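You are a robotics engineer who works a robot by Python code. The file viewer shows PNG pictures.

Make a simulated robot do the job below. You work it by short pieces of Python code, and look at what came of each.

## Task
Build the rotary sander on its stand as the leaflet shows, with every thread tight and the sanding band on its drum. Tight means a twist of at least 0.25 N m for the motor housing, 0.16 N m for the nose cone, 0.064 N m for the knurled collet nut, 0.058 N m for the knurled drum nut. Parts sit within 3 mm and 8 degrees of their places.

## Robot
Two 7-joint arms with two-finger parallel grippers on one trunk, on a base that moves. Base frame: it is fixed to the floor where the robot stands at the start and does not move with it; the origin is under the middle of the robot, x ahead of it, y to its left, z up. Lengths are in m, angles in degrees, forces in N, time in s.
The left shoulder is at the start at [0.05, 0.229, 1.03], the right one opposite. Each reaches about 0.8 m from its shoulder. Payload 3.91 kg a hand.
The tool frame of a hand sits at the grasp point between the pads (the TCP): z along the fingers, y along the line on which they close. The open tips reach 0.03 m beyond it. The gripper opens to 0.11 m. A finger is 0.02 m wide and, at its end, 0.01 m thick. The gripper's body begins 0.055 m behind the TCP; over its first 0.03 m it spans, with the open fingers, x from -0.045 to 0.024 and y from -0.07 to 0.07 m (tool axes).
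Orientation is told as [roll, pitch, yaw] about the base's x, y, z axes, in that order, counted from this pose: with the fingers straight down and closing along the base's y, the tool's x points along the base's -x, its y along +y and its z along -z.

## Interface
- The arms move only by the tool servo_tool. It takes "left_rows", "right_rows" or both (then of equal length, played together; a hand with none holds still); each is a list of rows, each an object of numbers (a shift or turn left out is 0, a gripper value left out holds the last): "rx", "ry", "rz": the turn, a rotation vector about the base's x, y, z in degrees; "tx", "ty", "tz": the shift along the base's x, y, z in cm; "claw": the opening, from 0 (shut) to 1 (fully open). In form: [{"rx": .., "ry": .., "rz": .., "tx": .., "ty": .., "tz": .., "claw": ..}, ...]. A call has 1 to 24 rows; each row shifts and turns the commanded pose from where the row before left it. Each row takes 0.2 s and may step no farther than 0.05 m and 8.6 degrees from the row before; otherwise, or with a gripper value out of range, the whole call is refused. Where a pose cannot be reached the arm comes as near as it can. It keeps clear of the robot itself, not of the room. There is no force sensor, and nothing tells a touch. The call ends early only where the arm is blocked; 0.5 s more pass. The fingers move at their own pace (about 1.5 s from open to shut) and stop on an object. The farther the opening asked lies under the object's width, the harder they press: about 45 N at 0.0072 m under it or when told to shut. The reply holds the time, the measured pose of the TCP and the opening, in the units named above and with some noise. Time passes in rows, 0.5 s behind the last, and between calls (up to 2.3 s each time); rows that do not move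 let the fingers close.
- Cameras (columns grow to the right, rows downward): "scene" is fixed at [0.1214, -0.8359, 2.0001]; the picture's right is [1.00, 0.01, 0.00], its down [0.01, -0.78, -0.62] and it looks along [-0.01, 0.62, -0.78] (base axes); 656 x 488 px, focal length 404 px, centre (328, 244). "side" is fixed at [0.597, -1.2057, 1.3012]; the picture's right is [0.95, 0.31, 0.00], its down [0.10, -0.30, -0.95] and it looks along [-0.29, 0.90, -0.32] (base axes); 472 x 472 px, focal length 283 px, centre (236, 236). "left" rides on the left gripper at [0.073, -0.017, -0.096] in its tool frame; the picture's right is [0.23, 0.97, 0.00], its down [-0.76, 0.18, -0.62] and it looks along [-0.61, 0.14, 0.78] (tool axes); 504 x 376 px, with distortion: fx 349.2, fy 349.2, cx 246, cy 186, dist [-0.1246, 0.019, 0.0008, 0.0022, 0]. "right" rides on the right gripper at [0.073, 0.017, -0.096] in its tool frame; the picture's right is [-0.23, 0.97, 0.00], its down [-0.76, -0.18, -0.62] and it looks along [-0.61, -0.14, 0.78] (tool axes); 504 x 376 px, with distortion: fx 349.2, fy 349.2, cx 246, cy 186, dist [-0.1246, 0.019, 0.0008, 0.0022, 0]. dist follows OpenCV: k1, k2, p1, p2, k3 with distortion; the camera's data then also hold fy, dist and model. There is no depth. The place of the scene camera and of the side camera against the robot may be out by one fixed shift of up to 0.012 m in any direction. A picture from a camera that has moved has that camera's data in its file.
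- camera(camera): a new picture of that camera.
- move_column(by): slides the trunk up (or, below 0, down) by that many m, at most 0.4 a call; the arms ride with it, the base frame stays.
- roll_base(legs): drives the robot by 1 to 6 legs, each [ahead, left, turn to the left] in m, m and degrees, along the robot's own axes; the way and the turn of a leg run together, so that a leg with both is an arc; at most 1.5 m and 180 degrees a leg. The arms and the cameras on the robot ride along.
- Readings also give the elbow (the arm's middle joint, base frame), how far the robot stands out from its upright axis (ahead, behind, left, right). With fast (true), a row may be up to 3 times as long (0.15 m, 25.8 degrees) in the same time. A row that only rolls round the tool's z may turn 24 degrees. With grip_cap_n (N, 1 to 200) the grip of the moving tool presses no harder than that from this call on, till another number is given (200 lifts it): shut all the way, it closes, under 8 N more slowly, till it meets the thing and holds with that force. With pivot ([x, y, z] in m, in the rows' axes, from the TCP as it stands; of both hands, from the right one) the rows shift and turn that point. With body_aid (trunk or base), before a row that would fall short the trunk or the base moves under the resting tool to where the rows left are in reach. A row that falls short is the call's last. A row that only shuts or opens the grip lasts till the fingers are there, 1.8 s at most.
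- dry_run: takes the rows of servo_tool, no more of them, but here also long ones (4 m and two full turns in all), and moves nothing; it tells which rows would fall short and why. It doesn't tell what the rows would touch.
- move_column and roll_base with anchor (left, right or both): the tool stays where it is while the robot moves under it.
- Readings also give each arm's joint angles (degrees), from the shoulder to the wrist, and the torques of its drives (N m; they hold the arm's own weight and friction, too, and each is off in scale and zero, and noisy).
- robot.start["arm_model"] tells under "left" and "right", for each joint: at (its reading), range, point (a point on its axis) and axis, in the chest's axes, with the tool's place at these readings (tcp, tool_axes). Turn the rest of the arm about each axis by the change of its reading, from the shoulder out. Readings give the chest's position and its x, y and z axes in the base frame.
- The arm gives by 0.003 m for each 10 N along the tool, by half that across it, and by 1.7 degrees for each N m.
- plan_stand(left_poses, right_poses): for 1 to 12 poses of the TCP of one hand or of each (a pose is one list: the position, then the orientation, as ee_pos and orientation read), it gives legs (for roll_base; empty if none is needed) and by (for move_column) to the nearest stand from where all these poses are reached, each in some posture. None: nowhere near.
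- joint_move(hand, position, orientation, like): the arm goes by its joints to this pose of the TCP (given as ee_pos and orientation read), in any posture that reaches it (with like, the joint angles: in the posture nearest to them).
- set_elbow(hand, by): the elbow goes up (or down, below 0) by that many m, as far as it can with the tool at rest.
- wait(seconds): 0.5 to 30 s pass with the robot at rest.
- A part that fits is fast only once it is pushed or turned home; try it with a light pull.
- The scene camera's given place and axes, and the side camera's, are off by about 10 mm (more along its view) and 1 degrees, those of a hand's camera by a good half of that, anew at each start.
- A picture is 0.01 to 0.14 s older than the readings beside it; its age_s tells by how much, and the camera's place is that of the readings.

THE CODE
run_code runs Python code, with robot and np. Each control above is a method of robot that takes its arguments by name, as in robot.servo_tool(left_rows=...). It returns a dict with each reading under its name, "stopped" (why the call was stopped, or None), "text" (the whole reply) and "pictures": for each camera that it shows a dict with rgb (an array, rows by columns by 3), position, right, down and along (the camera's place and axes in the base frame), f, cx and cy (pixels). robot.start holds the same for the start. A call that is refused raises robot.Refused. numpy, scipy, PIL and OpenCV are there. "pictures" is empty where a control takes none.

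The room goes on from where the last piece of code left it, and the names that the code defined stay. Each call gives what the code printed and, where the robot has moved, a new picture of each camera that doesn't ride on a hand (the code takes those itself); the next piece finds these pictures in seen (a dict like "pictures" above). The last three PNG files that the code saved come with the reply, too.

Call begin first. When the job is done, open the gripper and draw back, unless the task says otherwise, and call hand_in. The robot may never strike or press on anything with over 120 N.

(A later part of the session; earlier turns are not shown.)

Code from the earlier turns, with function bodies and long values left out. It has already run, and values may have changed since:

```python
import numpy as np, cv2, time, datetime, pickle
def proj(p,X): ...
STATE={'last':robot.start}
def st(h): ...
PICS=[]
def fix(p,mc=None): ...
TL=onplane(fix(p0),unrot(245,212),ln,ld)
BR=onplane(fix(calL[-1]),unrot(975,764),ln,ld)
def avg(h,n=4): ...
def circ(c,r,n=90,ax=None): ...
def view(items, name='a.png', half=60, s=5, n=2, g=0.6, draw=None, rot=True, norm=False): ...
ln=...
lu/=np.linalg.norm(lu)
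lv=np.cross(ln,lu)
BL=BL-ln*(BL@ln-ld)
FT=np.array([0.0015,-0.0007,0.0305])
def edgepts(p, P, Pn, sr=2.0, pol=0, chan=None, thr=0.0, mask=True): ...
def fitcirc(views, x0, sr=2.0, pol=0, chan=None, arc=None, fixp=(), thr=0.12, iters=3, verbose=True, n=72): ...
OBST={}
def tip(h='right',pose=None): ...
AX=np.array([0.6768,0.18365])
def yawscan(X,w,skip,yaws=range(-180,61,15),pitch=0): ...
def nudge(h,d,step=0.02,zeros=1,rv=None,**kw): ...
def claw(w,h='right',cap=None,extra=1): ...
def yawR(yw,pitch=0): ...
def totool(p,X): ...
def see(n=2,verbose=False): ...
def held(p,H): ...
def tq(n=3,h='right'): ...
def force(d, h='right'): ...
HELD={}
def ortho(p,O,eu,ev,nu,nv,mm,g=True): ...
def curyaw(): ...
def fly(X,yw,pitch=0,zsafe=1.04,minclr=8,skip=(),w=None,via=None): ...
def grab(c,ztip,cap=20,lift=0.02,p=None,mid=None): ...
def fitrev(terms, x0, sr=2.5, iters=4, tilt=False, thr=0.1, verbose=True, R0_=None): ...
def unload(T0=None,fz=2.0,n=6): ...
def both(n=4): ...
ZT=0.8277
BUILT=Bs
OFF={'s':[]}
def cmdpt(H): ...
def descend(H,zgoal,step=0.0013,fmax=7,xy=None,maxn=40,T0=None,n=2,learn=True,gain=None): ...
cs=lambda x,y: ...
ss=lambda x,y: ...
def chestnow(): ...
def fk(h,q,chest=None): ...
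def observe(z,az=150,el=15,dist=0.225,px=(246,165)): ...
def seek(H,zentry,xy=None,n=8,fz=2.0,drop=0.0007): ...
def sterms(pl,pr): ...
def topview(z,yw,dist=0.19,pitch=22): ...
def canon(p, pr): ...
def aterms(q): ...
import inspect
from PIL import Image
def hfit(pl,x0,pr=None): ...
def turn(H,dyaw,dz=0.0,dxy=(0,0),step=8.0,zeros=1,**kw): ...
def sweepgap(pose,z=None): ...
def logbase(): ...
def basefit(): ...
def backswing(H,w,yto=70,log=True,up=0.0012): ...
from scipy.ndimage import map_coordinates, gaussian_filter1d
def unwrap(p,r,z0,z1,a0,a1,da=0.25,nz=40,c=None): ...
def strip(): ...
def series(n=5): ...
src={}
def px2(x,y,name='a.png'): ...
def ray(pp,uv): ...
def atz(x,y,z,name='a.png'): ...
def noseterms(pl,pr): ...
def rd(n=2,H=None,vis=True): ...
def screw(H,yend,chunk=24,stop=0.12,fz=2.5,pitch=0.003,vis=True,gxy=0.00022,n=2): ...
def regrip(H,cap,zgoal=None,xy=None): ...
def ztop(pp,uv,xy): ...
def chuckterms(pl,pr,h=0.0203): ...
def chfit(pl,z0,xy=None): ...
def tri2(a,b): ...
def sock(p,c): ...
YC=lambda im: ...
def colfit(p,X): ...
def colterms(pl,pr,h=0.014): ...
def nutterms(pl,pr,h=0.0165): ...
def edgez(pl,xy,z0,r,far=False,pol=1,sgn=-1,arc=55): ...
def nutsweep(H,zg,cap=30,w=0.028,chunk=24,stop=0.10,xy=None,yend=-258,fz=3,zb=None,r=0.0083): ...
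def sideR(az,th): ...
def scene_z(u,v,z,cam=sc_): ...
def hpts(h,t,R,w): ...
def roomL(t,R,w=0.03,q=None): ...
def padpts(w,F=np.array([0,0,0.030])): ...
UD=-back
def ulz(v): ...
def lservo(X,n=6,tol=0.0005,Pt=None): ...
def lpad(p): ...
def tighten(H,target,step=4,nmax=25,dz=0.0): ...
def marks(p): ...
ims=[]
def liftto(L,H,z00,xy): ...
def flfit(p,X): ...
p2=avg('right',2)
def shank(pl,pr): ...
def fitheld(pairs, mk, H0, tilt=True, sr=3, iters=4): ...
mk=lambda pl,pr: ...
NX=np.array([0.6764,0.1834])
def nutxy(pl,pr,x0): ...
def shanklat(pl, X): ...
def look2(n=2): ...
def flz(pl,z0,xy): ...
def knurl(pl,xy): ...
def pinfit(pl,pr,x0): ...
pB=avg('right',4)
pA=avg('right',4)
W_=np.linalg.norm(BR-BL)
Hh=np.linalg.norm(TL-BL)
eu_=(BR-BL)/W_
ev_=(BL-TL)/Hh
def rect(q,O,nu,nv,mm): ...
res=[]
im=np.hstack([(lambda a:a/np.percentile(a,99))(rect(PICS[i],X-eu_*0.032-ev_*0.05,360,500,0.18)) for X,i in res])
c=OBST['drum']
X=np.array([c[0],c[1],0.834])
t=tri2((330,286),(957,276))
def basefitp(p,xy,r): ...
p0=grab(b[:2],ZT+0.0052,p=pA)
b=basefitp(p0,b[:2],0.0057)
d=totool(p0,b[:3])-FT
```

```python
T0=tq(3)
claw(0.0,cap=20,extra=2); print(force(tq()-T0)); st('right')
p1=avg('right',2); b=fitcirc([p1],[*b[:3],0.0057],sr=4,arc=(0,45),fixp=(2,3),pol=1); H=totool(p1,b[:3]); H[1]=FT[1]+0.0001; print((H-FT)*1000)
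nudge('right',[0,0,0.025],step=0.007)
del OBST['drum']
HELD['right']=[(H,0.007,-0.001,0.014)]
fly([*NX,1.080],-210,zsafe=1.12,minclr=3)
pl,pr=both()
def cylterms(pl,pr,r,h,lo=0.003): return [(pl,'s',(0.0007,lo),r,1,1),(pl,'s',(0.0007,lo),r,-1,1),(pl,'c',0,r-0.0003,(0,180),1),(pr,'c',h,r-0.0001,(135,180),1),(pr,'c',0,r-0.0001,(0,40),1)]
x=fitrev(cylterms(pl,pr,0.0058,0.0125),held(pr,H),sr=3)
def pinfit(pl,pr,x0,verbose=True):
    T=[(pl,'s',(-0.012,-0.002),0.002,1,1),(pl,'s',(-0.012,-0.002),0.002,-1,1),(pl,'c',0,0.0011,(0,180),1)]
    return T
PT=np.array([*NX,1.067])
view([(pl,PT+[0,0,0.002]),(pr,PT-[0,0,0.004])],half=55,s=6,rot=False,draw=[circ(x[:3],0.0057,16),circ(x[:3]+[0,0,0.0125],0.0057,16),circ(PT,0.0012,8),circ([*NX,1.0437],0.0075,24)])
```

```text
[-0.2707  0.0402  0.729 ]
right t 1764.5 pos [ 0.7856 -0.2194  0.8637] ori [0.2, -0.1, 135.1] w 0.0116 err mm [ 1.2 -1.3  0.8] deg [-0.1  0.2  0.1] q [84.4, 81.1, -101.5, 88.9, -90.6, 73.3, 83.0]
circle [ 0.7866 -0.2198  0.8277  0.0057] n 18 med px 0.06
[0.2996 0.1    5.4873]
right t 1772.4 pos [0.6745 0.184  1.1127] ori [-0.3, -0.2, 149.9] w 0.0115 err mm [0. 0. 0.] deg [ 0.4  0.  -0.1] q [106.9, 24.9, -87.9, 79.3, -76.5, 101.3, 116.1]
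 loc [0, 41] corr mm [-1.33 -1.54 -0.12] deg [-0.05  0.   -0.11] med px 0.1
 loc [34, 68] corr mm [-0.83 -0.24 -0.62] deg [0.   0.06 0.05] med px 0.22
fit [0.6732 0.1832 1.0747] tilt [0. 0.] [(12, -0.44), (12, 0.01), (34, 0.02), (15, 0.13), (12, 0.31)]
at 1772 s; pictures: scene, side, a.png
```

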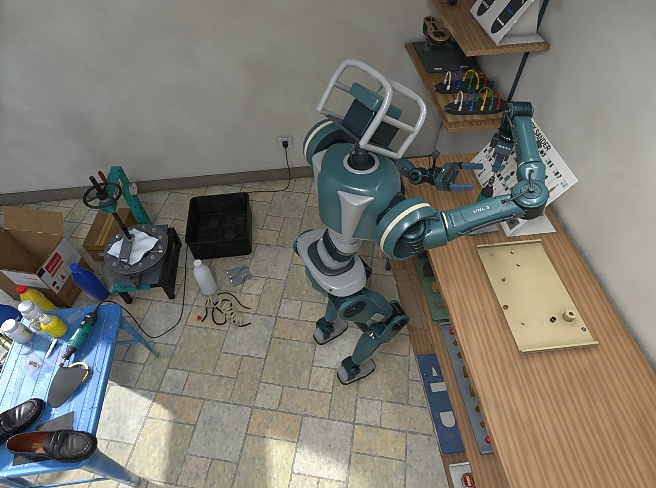

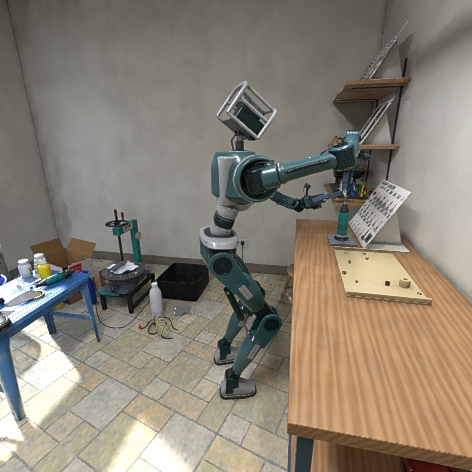

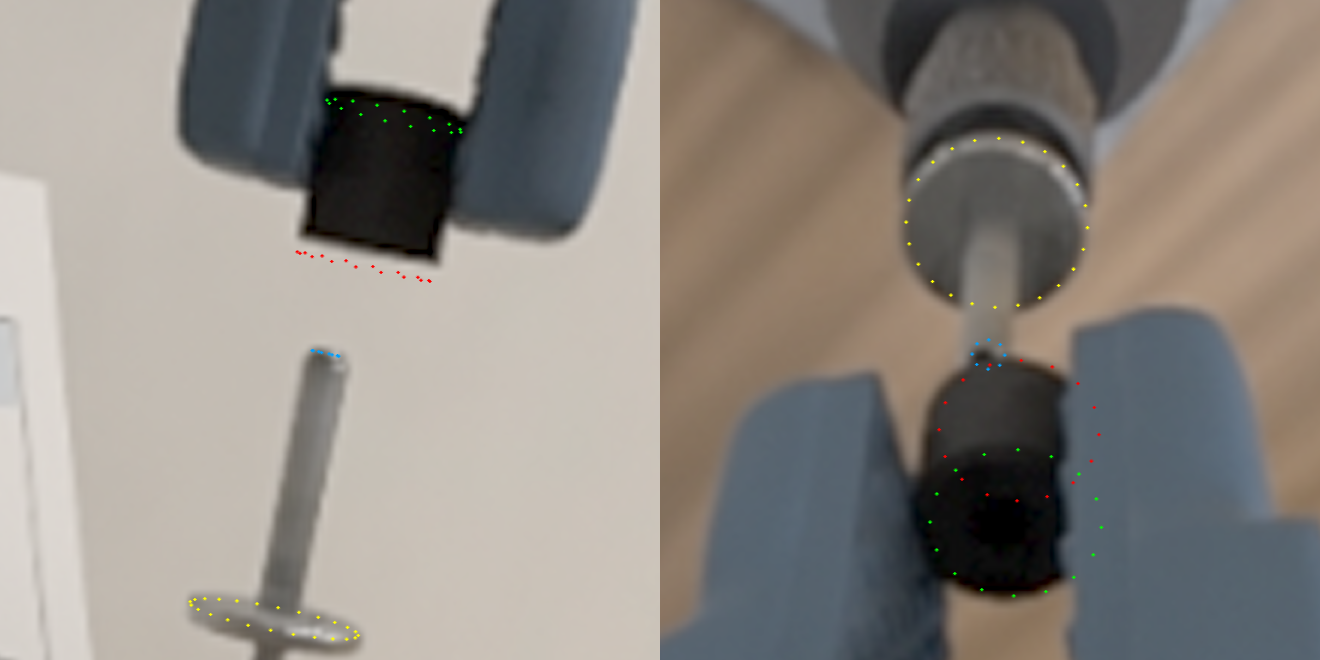

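```python
exec(inspect.getsource(fitrev).replace('def fitrev','def fitxy').replace('k=5 if tilt else 3','k=2'))
def zedge(pl,xy,z0,r,sgn,sr=4):
    # height of a lower (sgn=-1) or upper (+1) outline against the bright wall
    x=np.array([*xy,z0])
    for it in range(3):
        cam=fix(pl)['position']; c=cam-x; above=cam[2]>x[2]; far=(sgn>0)==above
        a0=np.arctan2(c[1],c[0])+(np.pi if far else 0); A=a0+np.radians(np.linspace(-45,45,15))
        P=x+np.c_[r*np.cos(A),r*np.sin(A),0*A]
        uv,N,E,ok=edgepts(pl,P,P+[0,0,sgn*0.0005],sr if it==0 else 1.25,1,None,0.1)
        U0=proj(fix(pl),P); U1=proj(fix(pl),P+[0,0,0.001])
        if ok.sum()<3: return np.nan
        x[2]+=np.median((((uv-U0)*N).sum(1)/((U1-U0)*N).sum(1))[ok])*0.001
    return x[2]
def cylfit(pl,pr,x0,r,h,lo=0.003,verbose=True):
    x=np.array(x0[:3],float)
    for it in range(2):
        x[2]=zedge(pl,x[:2],x[2],r-0.0003,-1)
        x=fitxy([(pl,'s',(0.0007,lo),r,1,1),(pl,'s',(0.0007,lo),r,-1,1),(pr,'c',h,r-0.0001,(140,180),1),(pr,'c',0,r-0.0001,(0,40),0)],x,sr=3,verbose=verbose and it==1)[:3]
    return x
def pinfit(pl,pr,x0,verbose=True,dzf=-0.0233):
    x=np.array(x0[:3],float)
    return fitxy([(pl,'s',(-0.009,-0.002),0.002,1,1),(pl,'s',(-0.009,-0.002),0.002,-1,1),(pr,'c',dzf,0.0075,(0,150),0)],x,sr=2.5,verbose=verbose)[:3]
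x=cylfit(pl,pr,held(pr,H),0.0058,0.0125); print((totool(pr,x)-FT)*1000)
PT=pinfit(pl,pr,PT); print(zedge(pl,PT[:2],1.067,0.0008,1))
view([(pl,PT+[0,0,0.002]),(pr,PT-[0,0,0.004])],half=55,s=6,rot=False,draw=[circ(x[:3],0.0057,16),circ(x[:3]+[0,0,0.0125],0.0057,16),circ(PT,0.0012,8),circ([*PT[:2],1.0437],0.0075,24)])
```

```text
fit [0.674  0.1826 1.0763] tilt [0. 0.] [(12, -0.0), (12, 0.25), (16, -0.07), (14, 0.32)]
[0.6589 0.8592 4.34  ]
fit [0.6768 0.183  1.067 ] tilt [0. 0.] [(12, -0.08), (12, 0.52), (48, -0.07)]
1.067
at 1772 s; pictures: a.png
```

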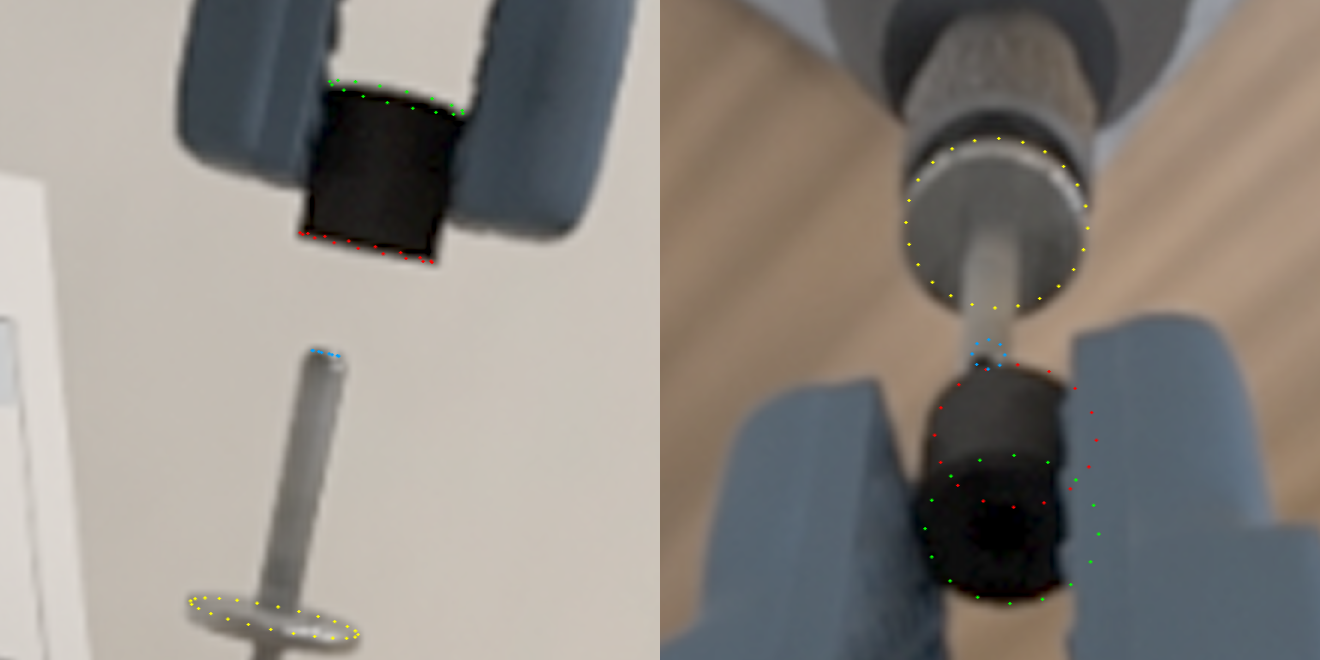

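```python
def sidelat(pl,X,r,z0,z1,sr=3):
    out=[]
    for sg in (1,-1):
        c=fix(pl)['position']-X; a=np.arctan2(c[1],c[0])+sg*np.pi/2; d=np.array([np.cos(a),np.sin(a),0])
        P=X+d*r+np.c_[np.zeros((10,2)),np.linspace(z0,z1,10)]
        uv,N,E,ok=edgepts(pl,P,P+d*0.0005,sr,1,None,0.1); U0=proj(fix(pl),P); U1=proj(fix(pl),P+d*0.001)
        if ok.sum()<3: return np.zeros(3)
        out.append(d*np.median((((uv-U0)*N).sum(1)/((U1-U0)*N).sum(1))[ok])*0.001)
    return (out[0]+out[1])/2
def flangeR(pr,xy,z=1.0437,r=0.0076): return fitcirc([pr],[*xy,z,r],sr=3,arc=(95,160),fixp=(2,3),pol=1,verbose=False)[:3]
Xr=fitcirc([pr],[*x[:2],x[2]+0.0125,0.0057],sr=3,arc=(135,180),fixp=(2,3),pol=1); Xb=fitcirc([pr],[*x[:2],x[2],0.0057],sr=3,arc=(0,45),fixp=(2,3),pol=0)
Hd=totool(pr,(Xr[:3]+Xb[:3]-[0,0,0.0125])/2); print((Hd-FT)*1000); Hd[1]=FT[1]+0.0001
print('flange right',flangeR(pr,PT[:2]))
def relerr(H,r,zs,tgt,ztop_,rt=0.002,zt=(-0.009,-0.003),ufun=None):
    pl,pr=look2(); X=held(pr,H); g=(ufun or flangeR)(pr,tgt); g=np.r_[g[:2],ztop_]
    eu=(g-X)@UD
    Xl=X+sidelat(pl,X,r,*zs); gl=g+sidelat(pl,g,rt,*zt)
    # side offset along the left camera's own sideways direction, then solve for x, y
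    c=fix(pl)['position']-g; s=np.array([-c[1],c[0],0]); s/=np.linalg.norm(s)
    e=np.linalg.solve(np.array([UD[:2],s[:2]]),[eu,(gl-Xl)@s])
    return np.r_[e,ztop_-X[2]],pl,pr,g
def enter(H,r,zs,tgt,ztop_,depth=0.002,n=14,tol=0.0005,**kw):
    for i in range(n):
        F=force(tq(2)-STATE['T0']); e,pl,pr,g=relerr(H,r,zs,tgt,ztop_,**kw); tgt=g[:2]
        print('err ulz',(ulz(e)*1000).round(2),'tgt',((g[:2]-AX)*1000).round(2),'F',F.round(1))
        if e[2]>depth: print('in'); return True,pl,pr
        if F[2]<-1.8: nudge('right',[e[0]*0.5,e[1]*0.5,0.0018]); continue
        if np.linalg.norm(e[:2])<tol and e[2]>-0.002: nudge('right',[e[0]*0.5,e[1]*0.5,min(e[2],0)-0.0014])
        elif e[2]>0.0006: nudge('right',[e[0]*0.6,e[1]*0.6,-0.0013])
        else: nudge('right',[e[0],e[1],np.clip(e[2]+0.0011,-0.006,0.0015)],step=0.004)
    return False,pl,pr
T0=tq(4); STATE['T0']=T0
ok,pl,pr=enter(Hd,0.0058,(0.0007,0.003),PT[:2],1.067)
view([(pl,PT),(pr,PT)],half=50,s=6,rot=False)
```

```text
circle [0.6744 0.1831 1.0888 0.0057] n 18 med px 0.06
circle [0.6745 0.1831 1.0763 0.0057] n 15 med px 0.02
[0.8083 0.2424 4.3424]
flange right [0.6762 0.184  1.0437]
err ulz [ 1.14  1.23 -9.49] tgt [-0.66  0.38] F [ 0.   0.  -0.1]
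err ulz [ 0.4   0.44 -2.43] tgt [-0.83  0.27] F [-0.1 -0.2  0.4]
err ulz [-0.05 -0.09 -1.33] tgt [-0.41  0.19] F [ 0.   0.1 -0.2]
err ulz [-0.98 -0.08  1.7 ] tgt [-1.22  0.45] F [-0.   0.2  0.1]
err ulz [-0.9  -0.45  2.66] tgt [-1.41  1.04] F [ 0.1  0.2 -0.1]
in
at 1779 s; pictures: scene, side, a.png
```

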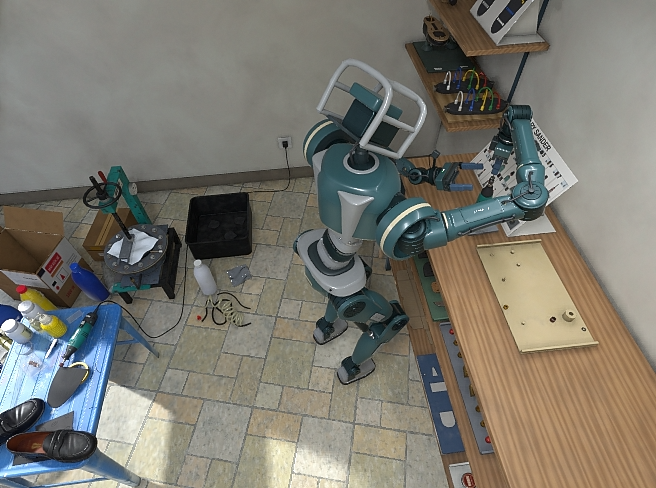

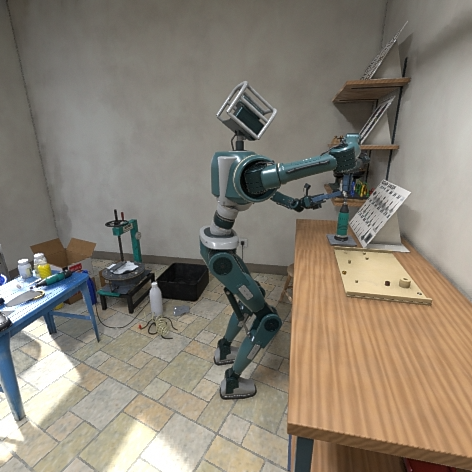

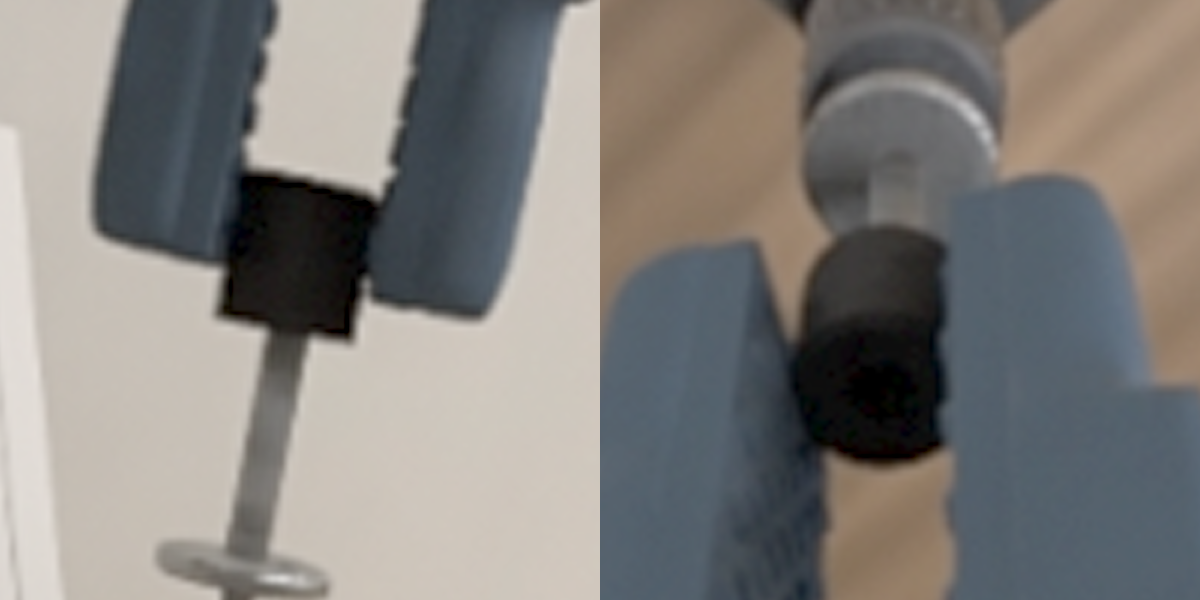

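```python
import inspect
p=see(); print(held(p,Hd), cmdpt(Hd))
OFF['o']=held(p,Hd)-cmdpt(Hd); OFF['n']=2
descend(Hd,1.040,step=0.002,fmax=6,xy=(0.6764,0.1836))
pl,pr=both()
print(held(pr,Hd), force(tq(3)-T0))
view([(pl,np.array([0.6764,0.1836,1.05]))],half=60,s=6,rot=False,name='a.png')
```

```text
[0.6765 0.1849 1.0644] [0.6784 0.1843 1.0665]
  at [0.18 1.26] z 1.06437 lag 0.0 F [0. 0. 0.] w 0.0115
  at [-0.06 -0.25] z 1.06296 lag 0.6 F [ 0.2  0.1 -0.4] w 0.0115
  at [-0.53 -0.1 ] z 1.06045 lag 0.1 F [ 0.1  0.  -0.4] w 0.0115
  at [-0.47  0.1 ] z 1.05912 lag 0.7 F [ 0.   0.1 -0.5] w 0.0115
  at [-0.67 -0.03] z 1.05708 lag 0.7 F [ 0.1  0.  -0.3] w 0.0115
  at [ 0.28 -0.21] z 1.05402 lag -0.4 F [ 0.1  0.1 -0.1] w 0.0115
  at [ 0.26 -0.02] z 1.05175 lag -0.6 F [ 0.   0.1 -0. ] w 0.0115
  at [-0.66 -0.06] z 1.05083 lag 0.5 F [ 0.1  0.1 -0.6] w 0.0115
  at [0.38 1.03] z 1.04859 lag 0.2 F [0.  0.  0.1] w 0.0115
  at [0.72 0.46] z 1.04708 lag 0.7 F [-0.2 -0.3  0.4] w 0.0115
  at [0.62 0.49] z 1.04485 lag 0.5 F [ 0.1  0.1 -0.1] w 0.0115
  at [-0.33  0.5 ] z 1.04438 lag 2.0 F [-0.1 -0.1 -3.1] w 0.0115
  at [-0.34  0.21] z 1.0442 lag 3.8 F [-0.  -0.1 -7.7] w 0.0115
  blocked
 loc [0, 39] corr mm [-1.23 -1.59 -0.05] deg [-0.04  0.01 -0.12] med px 0.1
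 loc [48, 59] corr mm [-0.99  0.45  0.46] deg [ 0.06  0.05 -0.04] med px 0.21
[0.676  0.1838 1.0443] [-0.1433  0.0584 -7.6267]
at 1794 s; pictures: scene, side, a.png
```

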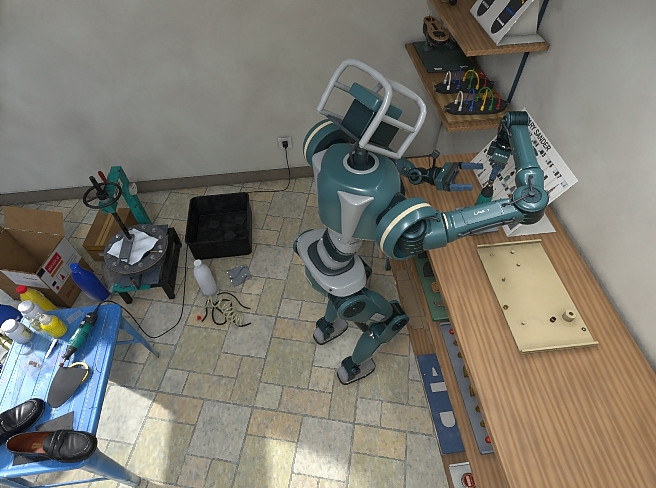

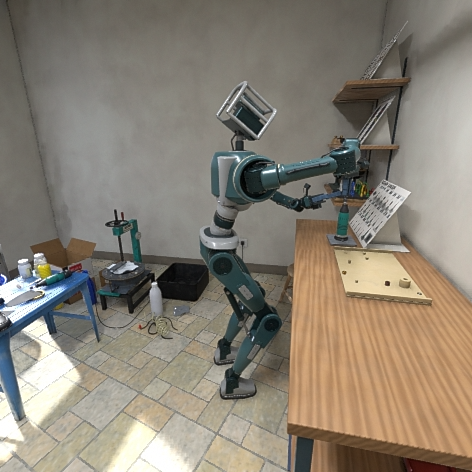

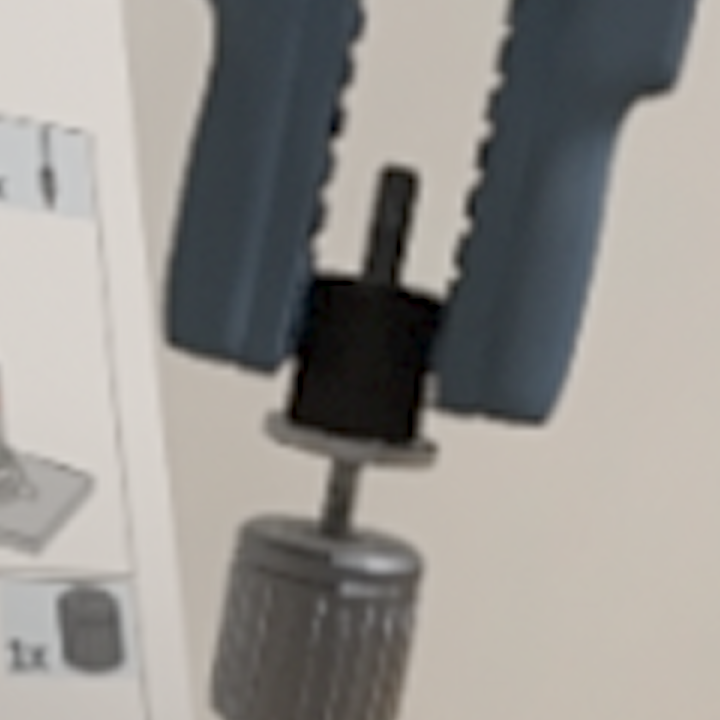

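```python
unload(fz=2.0)
claw(0.03); HELD['right']=[]
nudge('right',[0,0,0.06],step=0.015)
pl,pr=both()
view([(pl,np.array([0.6764,0.1836,1.05]))],half=60,s=6,rot=False,name='a.png')
print(BUILT); print(OBST); print(curyaw() if callable(curyaw) else curyaw)
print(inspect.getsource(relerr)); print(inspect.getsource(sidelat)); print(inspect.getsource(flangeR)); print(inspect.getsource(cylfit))
```

```text
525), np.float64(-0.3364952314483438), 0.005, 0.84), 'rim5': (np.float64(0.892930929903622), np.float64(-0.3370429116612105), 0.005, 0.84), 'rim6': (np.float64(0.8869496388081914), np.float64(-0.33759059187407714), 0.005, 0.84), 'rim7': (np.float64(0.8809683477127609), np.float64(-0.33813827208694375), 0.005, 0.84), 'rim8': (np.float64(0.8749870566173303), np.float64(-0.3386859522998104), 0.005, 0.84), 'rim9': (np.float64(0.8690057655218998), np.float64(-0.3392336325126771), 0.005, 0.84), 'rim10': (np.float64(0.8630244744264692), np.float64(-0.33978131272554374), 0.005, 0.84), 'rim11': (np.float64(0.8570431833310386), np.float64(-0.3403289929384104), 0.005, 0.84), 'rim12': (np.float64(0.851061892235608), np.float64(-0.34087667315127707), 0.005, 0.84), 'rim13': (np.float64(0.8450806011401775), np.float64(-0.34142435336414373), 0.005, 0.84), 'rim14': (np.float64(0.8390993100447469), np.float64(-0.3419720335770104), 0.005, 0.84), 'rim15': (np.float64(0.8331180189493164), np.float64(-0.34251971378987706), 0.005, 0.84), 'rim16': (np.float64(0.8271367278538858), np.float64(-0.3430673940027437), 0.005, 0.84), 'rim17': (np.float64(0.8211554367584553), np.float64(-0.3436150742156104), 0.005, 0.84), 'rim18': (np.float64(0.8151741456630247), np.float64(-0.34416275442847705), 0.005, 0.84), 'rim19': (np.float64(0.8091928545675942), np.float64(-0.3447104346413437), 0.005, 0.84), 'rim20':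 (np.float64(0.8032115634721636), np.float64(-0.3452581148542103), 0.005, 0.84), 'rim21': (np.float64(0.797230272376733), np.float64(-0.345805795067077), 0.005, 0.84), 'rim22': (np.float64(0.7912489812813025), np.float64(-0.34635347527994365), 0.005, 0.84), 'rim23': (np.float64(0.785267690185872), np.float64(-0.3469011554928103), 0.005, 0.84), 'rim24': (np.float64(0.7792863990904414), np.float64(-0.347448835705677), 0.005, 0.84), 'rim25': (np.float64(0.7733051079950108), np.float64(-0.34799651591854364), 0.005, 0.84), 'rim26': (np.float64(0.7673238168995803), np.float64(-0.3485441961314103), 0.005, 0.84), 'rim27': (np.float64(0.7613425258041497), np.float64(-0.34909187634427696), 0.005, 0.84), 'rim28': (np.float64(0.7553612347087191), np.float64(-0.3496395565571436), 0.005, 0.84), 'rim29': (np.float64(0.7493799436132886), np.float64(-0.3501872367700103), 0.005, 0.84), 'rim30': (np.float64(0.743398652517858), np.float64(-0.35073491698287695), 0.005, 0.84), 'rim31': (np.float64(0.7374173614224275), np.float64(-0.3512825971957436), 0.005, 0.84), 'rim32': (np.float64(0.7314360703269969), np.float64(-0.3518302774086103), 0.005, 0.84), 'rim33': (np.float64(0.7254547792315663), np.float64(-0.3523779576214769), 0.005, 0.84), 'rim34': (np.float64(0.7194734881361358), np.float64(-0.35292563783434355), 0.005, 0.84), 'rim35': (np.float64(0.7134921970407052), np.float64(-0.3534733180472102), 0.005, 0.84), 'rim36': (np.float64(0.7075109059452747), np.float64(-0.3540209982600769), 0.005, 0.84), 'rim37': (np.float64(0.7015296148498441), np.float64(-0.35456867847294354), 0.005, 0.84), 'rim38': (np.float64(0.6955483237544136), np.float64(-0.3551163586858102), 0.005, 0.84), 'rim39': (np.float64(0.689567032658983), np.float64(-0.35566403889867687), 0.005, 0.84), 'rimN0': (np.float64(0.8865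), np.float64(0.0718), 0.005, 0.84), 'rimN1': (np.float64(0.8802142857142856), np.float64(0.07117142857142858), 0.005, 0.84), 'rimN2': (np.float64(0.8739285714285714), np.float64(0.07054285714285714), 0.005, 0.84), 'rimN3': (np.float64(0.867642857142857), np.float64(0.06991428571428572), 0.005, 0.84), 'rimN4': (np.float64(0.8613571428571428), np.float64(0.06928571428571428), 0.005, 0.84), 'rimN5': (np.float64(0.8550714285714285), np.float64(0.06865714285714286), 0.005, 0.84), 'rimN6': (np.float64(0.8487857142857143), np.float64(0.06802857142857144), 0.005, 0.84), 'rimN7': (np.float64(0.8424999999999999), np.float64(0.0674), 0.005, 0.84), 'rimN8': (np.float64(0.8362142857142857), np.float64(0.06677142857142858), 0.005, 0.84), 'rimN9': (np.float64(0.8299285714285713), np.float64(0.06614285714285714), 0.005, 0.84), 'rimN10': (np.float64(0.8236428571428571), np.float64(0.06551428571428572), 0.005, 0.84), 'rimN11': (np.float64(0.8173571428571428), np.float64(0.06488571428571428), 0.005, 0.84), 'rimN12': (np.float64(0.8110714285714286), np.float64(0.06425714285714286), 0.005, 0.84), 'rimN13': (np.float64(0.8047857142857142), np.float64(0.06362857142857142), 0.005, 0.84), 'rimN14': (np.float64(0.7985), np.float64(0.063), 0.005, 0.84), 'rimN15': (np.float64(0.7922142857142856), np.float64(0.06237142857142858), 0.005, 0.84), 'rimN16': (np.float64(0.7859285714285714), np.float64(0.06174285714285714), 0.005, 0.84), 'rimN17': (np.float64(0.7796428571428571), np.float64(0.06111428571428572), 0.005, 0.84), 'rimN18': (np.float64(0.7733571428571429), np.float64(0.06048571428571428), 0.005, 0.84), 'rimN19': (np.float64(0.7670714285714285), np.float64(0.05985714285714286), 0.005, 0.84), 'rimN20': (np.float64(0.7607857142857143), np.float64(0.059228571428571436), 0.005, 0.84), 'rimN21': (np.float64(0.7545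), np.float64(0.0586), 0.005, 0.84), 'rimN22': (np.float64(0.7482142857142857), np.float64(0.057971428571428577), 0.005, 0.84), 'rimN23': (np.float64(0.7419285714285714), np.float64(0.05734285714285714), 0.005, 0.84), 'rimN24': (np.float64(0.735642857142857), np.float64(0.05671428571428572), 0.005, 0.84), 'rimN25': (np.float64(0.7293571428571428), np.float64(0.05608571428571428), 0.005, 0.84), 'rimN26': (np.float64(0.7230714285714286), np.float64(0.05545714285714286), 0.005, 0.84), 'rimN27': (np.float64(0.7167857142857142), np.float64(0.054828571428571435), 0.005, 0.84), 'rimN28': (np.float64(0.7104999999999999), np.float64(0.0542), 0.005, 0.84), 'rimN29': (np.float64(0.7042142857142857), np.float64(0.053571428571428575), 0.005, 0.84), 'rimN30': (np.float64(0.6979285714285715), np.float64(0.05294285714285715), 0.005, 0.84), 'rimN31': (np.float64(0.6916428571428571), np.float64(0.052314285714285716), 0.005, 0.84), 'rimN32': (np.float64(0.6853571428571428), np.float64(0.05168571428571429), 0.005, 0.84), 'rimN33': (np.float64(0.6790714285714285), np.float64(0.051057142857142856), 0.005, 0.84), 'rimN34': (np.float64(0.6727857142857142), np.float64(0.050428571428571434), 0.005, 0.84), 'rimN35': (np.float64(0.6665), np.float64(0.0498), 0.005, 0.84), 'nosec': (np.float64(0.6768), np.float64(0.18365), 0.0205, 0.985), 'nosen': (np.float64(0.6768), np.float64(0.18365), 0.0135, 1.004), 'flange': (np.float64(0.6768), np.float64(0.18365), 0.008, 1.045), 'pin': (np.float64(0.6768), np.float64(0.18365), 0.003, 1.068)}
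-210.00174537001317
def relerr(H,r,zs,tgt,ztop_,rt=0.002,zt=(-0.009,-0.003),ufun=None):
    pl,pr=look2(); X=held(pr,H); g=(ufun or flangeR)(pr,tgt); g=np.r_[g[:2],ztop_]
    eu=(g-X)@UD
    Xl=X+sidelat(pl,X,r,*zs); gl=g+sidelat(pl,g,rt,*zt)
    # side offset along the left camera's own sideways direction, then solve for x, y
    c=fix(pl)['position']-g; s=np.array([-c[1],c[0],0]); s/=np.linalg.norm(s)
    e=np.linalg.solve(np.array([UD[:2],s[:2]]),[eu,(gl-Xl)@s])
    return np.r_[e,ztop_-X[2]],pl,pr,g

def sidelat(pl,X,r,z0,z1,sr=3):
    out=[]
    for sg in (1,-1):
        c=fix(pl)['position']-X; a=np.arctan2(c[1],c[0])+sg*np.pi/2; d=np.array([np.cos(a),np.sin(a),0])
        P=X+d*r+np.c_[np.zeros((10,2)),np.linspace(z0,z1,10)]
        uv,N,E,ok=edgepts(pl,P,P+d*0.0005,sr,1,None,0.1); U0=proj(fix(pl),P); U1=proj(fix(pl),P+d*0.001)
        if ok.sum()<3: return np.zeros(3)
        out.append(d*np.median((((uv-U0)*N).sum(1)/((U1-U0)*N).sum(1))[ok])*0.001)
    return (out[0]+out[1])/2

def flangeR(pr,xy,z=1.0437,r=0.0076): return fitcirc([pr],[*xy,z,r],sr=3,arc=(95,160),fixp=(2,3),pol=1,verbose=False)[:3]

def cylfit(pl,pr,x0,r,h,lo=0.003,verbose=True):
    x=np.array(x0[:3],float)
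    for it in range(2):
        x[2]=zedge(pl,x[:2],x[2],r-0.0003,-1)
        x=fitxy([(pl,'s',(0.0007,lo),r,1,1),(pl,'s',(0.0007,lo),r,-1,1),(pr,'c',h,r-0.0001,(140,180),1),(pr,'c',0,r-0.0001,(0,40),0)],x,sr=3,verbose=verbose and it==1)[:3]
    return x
at 1800 s; pictures: scene, side, a.png
```

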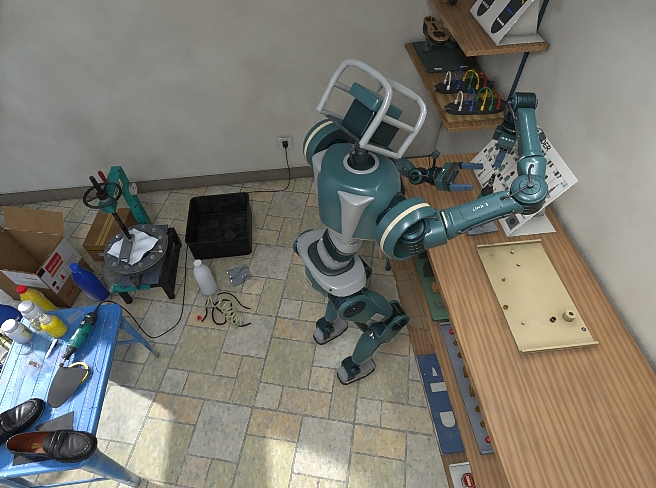

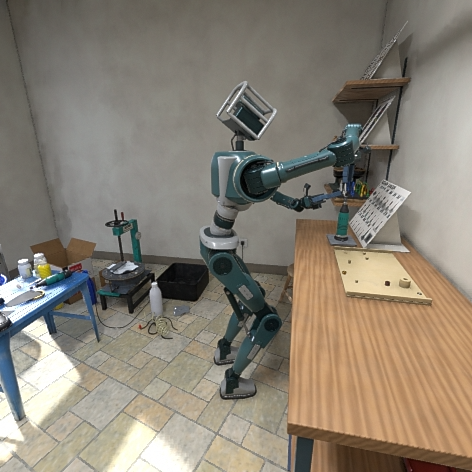

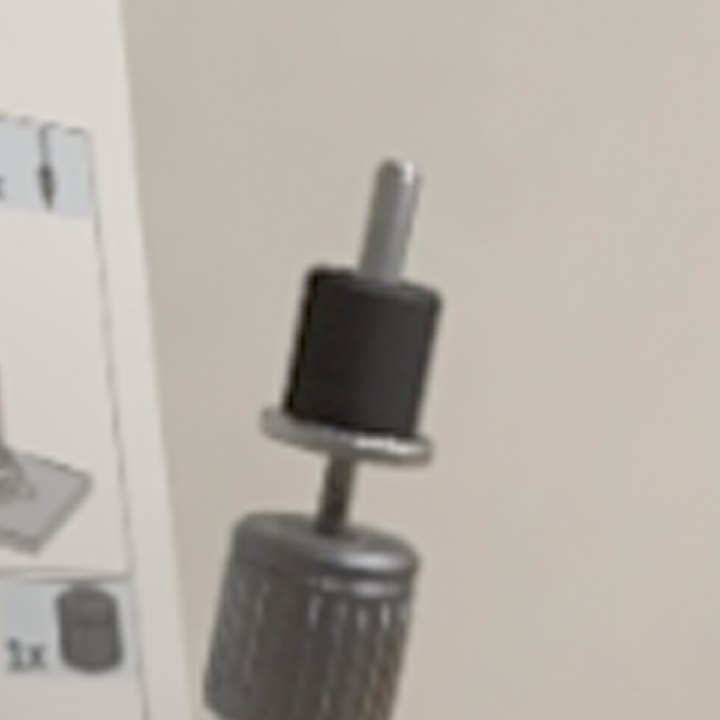

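```python
print({k:tuple(np.round(v,4)) for k,v in OBST.items() if not k.startswith('rim')})
print(BUILT)
from PIL import Image
Image.fromarray(np.clip(pl['rgb'],0,255).astype(np.uint8)).resize((1008,752),Image.LANCZOS).save('b.png')
Image.fromarray(np.clip(pr['rgb'],0,255).astype(np.uint8)).resize((1008,752),Image.LANCZOS).save('c.png')
print(yawscan(np.array([0.818,-0.249,0.832]),0.035,('band',)))
```

```text
{'arm': (np.float64(0.8695), np.float64(-0.239), np.float64(0.017), np.float64(0.853)), 'mandrel': (np.float64(0.707), np.float64(-0.0947), np.float64(0.005), np.float64(0.846)), 'collet': (np.float64(0.6958), np.float64(0.0149), np.float64(0.007), np.float64(0.831)), 'dnut': (np.float64(0.6826), np.float64(-0.2017), np.float64(0.008), np.float64(0.836)), 'band': (np.float64(0.8181), np.float64(-0.249), np.float64(0.008), np.float64(0.838)), 'washer': (np.float64(0.9044), np.float64(-0.2814), np.float64(0.0065), np.float64(0.83)), 'peg1': (np.float64(0.72), np.float64(-0.263), np.float64(0.005), np.float64(0.835)), 'peg2': (np.float64(0.775), np.float64(-0.033), np.float64(0.006), np.float64(0.835)), 'stack': (np.float64(0.6768), np.float64(0.1836), np.float64(0.0255), np.float64(0.972)), 'peg3': (np.float64(0.765), np.float64(0.03), np.float64(0.006), np.float64(0.835)), 'spindle': (np.float64(0.6768), np.float64(0.1836), np.float64(0.009), np.float64(1.035)), 'nosec': (np.float64(0.6768), np.float64(0.1836), np.float64(0.0205), np.float64(0.985)), 'nosen': (np.float64(0.6768), np.float64(0.1836), np.float64(0.0135), np.float64(1.004)), 'flange': (np.float64(0.6768), np.float64(0.1836), np.float64(0.008), np.float64(1.045)), 'pin': (np.float64(0.6768), np.float64(0.1836), np.float64(0.003), np.float64(1.068))}
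[(0.033, 0.8333, 0.8433), (0.026, 0.849, 0.857), (0.025, 0.85, 0.966), (0.0215, 0.96, 0.985), (0.017, 0.985, 0.993), (0.013, 0.99, 1.005), (0.004, 0.96, 1.015), (0.0075, 1.004, 1.018), (0.0055, 1.016, 1.027), (0.0048, 1.025, 1.032), (0.009, 1.017, 1.035), (0.008, 1.041, 1.045), (0.003, 1.034, 1.068)]
-180 [(24.2, 'fing', 'arm'), (56.2, 'fing', 'rim15'), (56.3, 'fing', 'rim14')] ik 0.0 [  87.   79. -104.   79.  -87.   73.   29.]
-165 [(26.6, 'fing', 'arm'), (55.6, 'fing', 'rim17'), (55.9, 'fing', 'rim16')] ik 0.0 [  86.   79. -104.   78.  -87.   73.   14.]
-150 [(21.6, 'fing', 'arm'), (55.5, 'fing', 'rim15'), (55.6, 'fing', 'rim16')] ik 0.0 [  86.   79. -104.   78.  -87.   73.   -1.]
-135 [(15.5, 'fing', 'arm'), (54.8, 'fing', 'washer'), (57.7, 'fing', 'rim14')] ik 0.0 [  86.   79. -104.   78.  -87.   73.  -16.]
-120 [(7.2, 'fing', 'arm'), (55.1, 'fing', 'washer'), (62.1, 'fing', 'rim13')] ik 0.0 [  86.   79. -104.   78.  -87.   73.  -31.]
-105 [(1.2, 'fing', 'arm'), (55.8, 'fing', 'washer'), (60.9, 'fing', 'peg1')] ik 0.0 [  86.   79. -104.   78.  -87.   73.  -46.]
-90 [(1.0, 'fing', 'arm'), (54.5, 'fing', 'washer'), (61.6, 'fing', 'peg1')] ik 0.0 [  86.   79. -104.   78.  -87.   73.  -61.]
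-75 [(1.9, 'fing', 'arm'), (56.9, 'fing', 'washer'), (61.8, 'fing', 'peg1')] ik 0.0 [  86.   79. -104.   78.  -87.   73.  -76.]
-60 [(0.2, 'fing', 'arm'), (60.9, 'fing', 'peg1'), (61.3, 'fing', 'washer')] ik 0.0 [  86.   79. -104.   78.  -87.   73.  -91.]
-45 [(3.9, 'fing', 'arm'), (60.6, 'fing', 'rim19'), (60.7, 'fing', 'rim20')] ik 0.0 [  86.   79. -104.   78.  -87.   73. -106.]
-30 [(11.6, 'fing', 'arm'), (56.8, 'fing', 'rim18'), (57.0, 'fing', 'rim17')] ik 0.0 [  86.   79. -104.   78.  -87.   73. -121.]
-15 [(19.2, 'fing', 'arm'), (55.3, 'fing', 'rim16'), (55.4, 'fing', 'rim17')] ik 0.0 [  86.   79. -104.   78.  -87.   73. -136.]
0 [(24.2, 'fing', 'arm'), (56.2, 'fing', 'rim15'), (56.3, 'fing', 'rim14')] ik 0.0 [  86.   79. -104.   78.  -87.   73. -151.]
15 [(26.6, 'fing', 'arm'), (55.6, 'fing', 'rim17'), (55.9, 'fing', 'rim16')] ik 0.0 [  86.   79. -104.   78.  -87.   73. -166.]
30 [(21.6, 'fing', 'arm'), (55.5, 'fing', 'rim15'), (55.6, 'fing', 'rim16')] ik 2.39 [ 102.   79. -123.   84.  -90.   69. -170.]
45 [(15.5, 'fing', 'arm'), (54.8, 'fing', 'washer'), (57.7, 'fing', 'rim14')] ik 5.4 [ 119.   76. -145.   92.  -96.   62. -170.]
60 [(7.2, 'fing', 'arm'), (55.1, 'fing', 'washer'), (62.1, 'fing', 'rim13')] ik 8.35 [ 117.   76. -145.   97. -106.   61. -170.]
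None
at 1800 s; pictures: b.png, c.png
```

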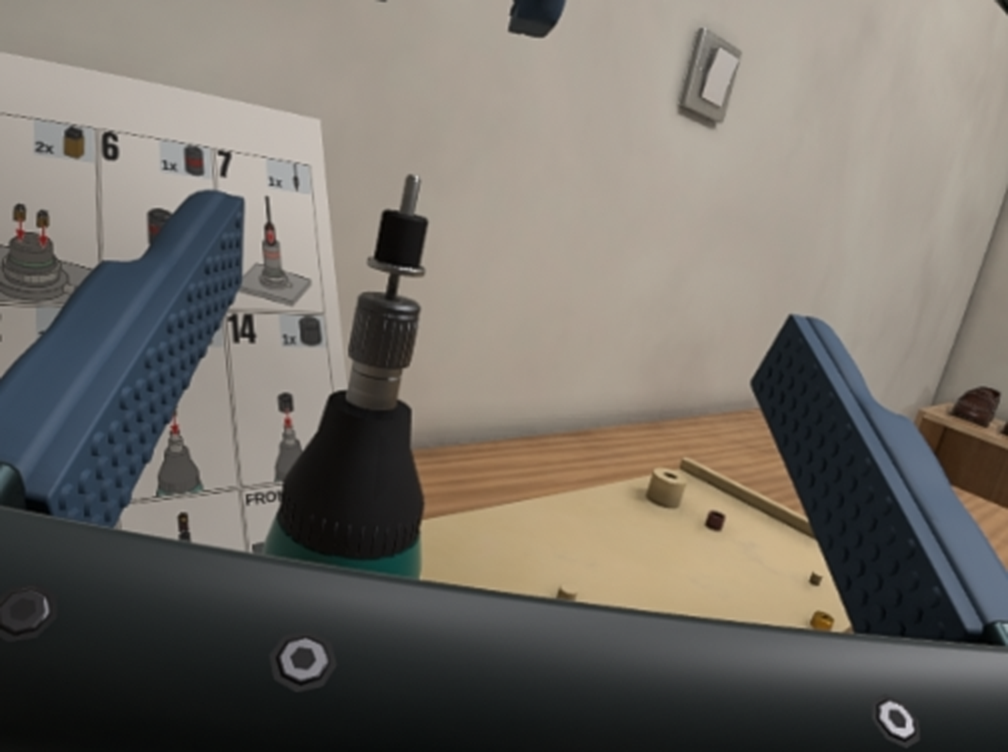

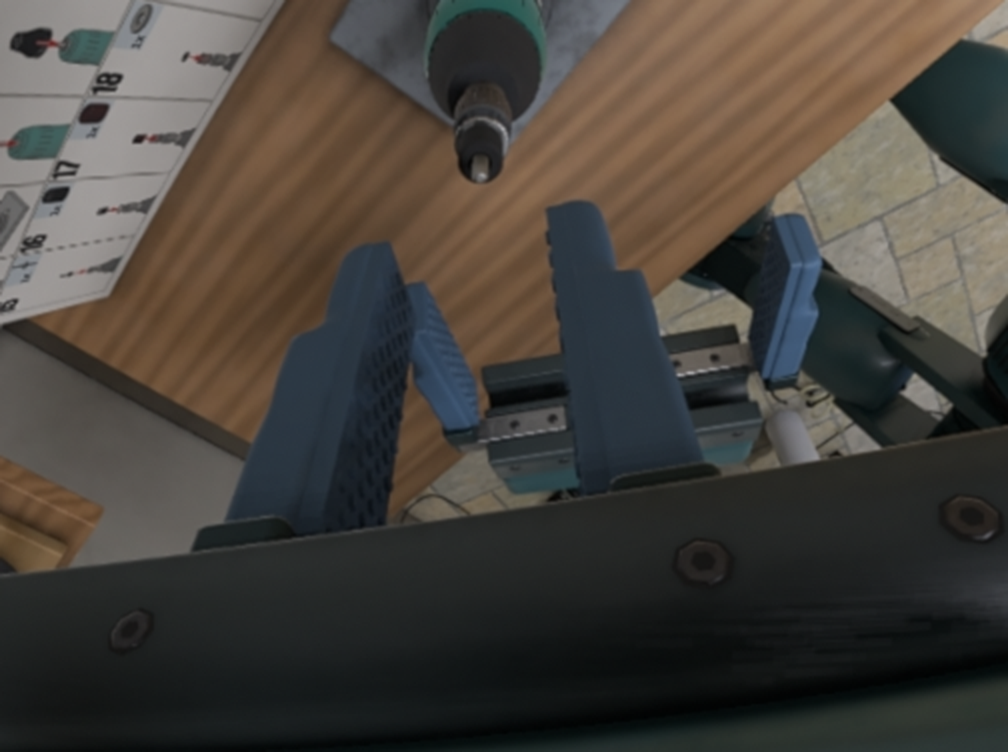

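```python
BUILT.append((0.0062,1.044,1.057))
OBST['drum']=(AX[0],AX[1],0.0078,1.058)
cB=np.array([0.8181,-0.249,ZT])
yw=-165
R=yawR(yw)
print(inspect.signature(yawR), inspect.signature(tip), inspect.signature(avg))
fly(cB+np.array([0,0,0.035])+R@np.array([0.05,0,0]),yw,zsafe=1.12,w=0.035,minclr=3)
p1=avg('right',3)
fly(cB+np.array([0,0,0.024]),yw,zsafe=0.88,w=0.035,minclr=3)
p2=avg('right',3)
view([(p1,cB+[0,0,0.006]),(p2,cB+[0,0,0.006])],half=45,s=6)
```

```text
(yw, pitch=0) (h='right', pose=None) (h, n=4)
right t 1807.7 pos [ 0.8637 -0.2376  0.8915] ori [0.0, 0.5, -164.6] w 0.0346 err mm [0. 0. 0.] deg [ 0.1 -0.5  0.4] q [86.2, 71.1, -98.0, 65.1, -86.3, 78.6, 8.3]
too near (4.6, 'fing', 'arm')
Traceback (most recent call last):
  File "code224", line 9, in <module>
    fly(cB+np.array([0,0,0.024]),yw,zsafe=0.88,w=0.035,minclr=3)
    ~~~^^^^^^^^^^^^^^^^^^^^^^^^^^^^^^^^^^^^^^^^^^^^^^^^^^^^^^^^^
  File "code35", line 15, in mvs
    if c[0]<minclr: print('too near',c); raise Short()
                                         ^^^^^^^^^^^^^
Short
at 1808 s; pictures: scene, side
```

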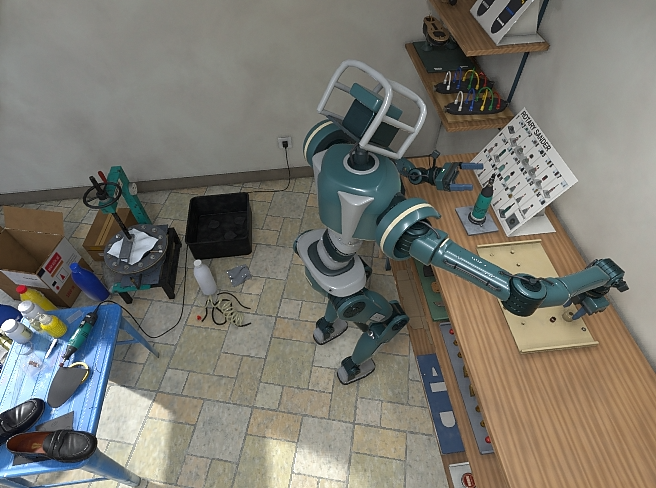

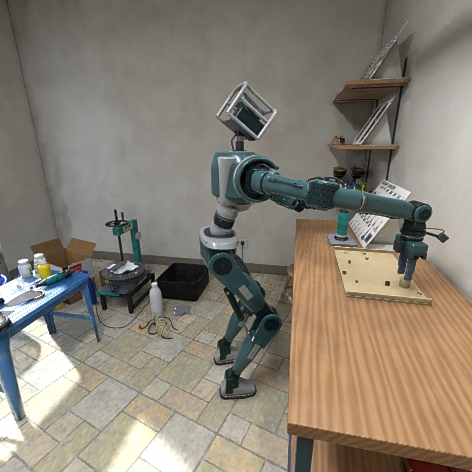

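```python
print(tip())
nudge('right',[0,0,0.02],step=0.01)
fly(cB+np.array([0,0,0.024]),yw,zsafe=0.915,w=0.035,minclr=3)
p2=avg('right',3)
view([(p1,cB+[0,0,0.006]),(p2,cB+[0,0,0.006])],half=45,s=6)
```

```text
[ 0.8652 -0.2365  0.861 ]
right t 1813.5 pos [ 0.8169 -0.2496  0.8821] ori [0.0, 0.4, -164.6] w 0.0346 err mm [0. 0. 0.] deg [ 0.1 -0.4  0.4] q [83.6, 80.2, -97.6, 79.7, -88.7, 75.8, 14.0]
at 1814 s; pictures: scene, side, a.png
```

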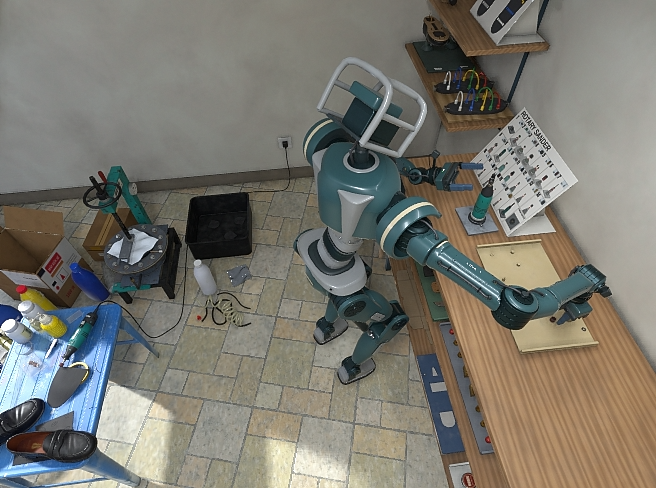

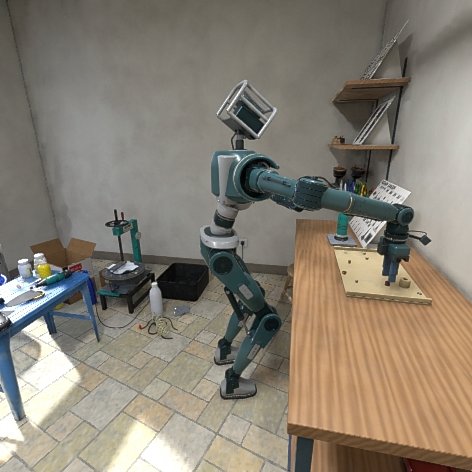

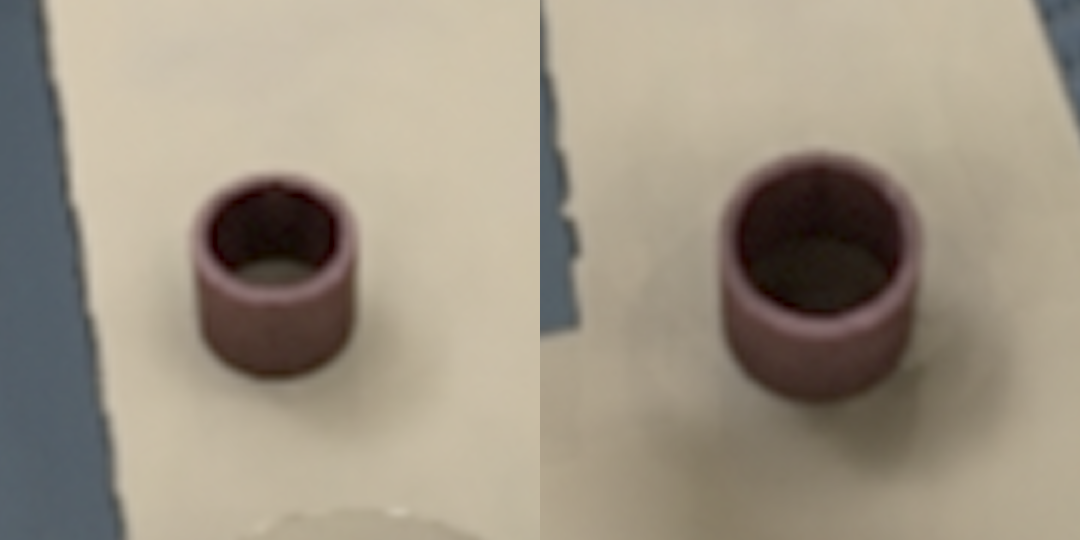

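```python
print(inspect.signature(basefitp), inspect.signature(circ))
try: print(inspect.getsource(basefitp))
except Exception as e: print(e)
b=basefitp(p2,cB[:2],0.0075); print(b)
b1=basefitp(p1,cB[:2],0.0075); print(b1)
for pp,bb in ((p1,b1),(p2,b)):
    t=fitcirc([pp],[bb[0],bb[1],ZT+0.012,bb[3] if len(bb)>3 else 0.0075],sr=3,arc=(95,180),fixp=(0,1),pol=1); print('top',t)
    ti=fitcirc([pp],[t[0],t[1],t[2],0.0062],sr=2,fixp=(2,),pol=1); print('bore',ti)
```

```text
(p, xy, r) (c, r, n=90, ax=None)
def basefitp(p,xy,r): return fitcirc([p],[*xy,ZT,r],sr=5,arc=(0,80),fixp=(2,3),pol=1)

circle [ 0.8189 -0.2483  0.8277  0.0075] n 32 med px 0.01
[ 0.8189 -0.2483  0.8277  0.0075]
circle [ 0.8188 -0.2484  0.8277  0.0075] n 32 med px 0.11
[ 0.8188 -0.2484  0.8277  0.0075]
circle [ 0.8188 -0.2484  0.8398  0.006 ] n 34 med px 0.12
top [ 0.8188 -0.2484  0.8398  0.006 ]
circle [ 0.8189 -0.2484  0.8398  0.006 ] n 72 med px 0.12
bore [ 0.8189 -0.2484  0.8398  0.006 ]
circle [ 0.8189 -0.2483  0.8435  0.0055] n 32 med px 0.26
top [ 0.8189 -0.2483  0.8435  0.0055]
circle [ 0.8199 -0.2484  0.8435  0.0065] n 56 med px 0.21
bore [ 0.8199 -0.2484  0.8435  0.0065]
at 1814 s; pictures: none, as the robot has not moved
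```

```python
cB=np.array([0.81885,-0.24835,ZT]); hB=0.0121
dr=[circ(cB,0.0075),circ(cB+[0,0,hB],0.0075),circ(cB+[0,0,hB],0.006)]
view([(p1,cB+[0,0,0.006]),(p2,cB+[0,0,0.006])],half=30,s=8,draw=dr,name='b.png')
p0=grab(cB,ZT+0.0052,p=p2)
b0=basefitp(p0,cB[:2],0.0075); print(b0, totool(p0,b0[:3])-FT if True else '')
view([(p0,cB+[0,0,0.006])],half=70,s=5,draw=[circ(b0[:3],0.0075),circ(b0[:3]+[0,0,hB],0.0075)])
```

```text
tip [ 0.8178 -0.2493  0.8322]
circle [ 0.8184 -0.2485  0.8277  0.0075] n 32 med px 0.06
[ 0.8184 -0.2485  0.8277  0.0075] [ 0.0009 -0.0006  0.0045]
at 1815 s; pictures: scene, side, b.png, a.png
```

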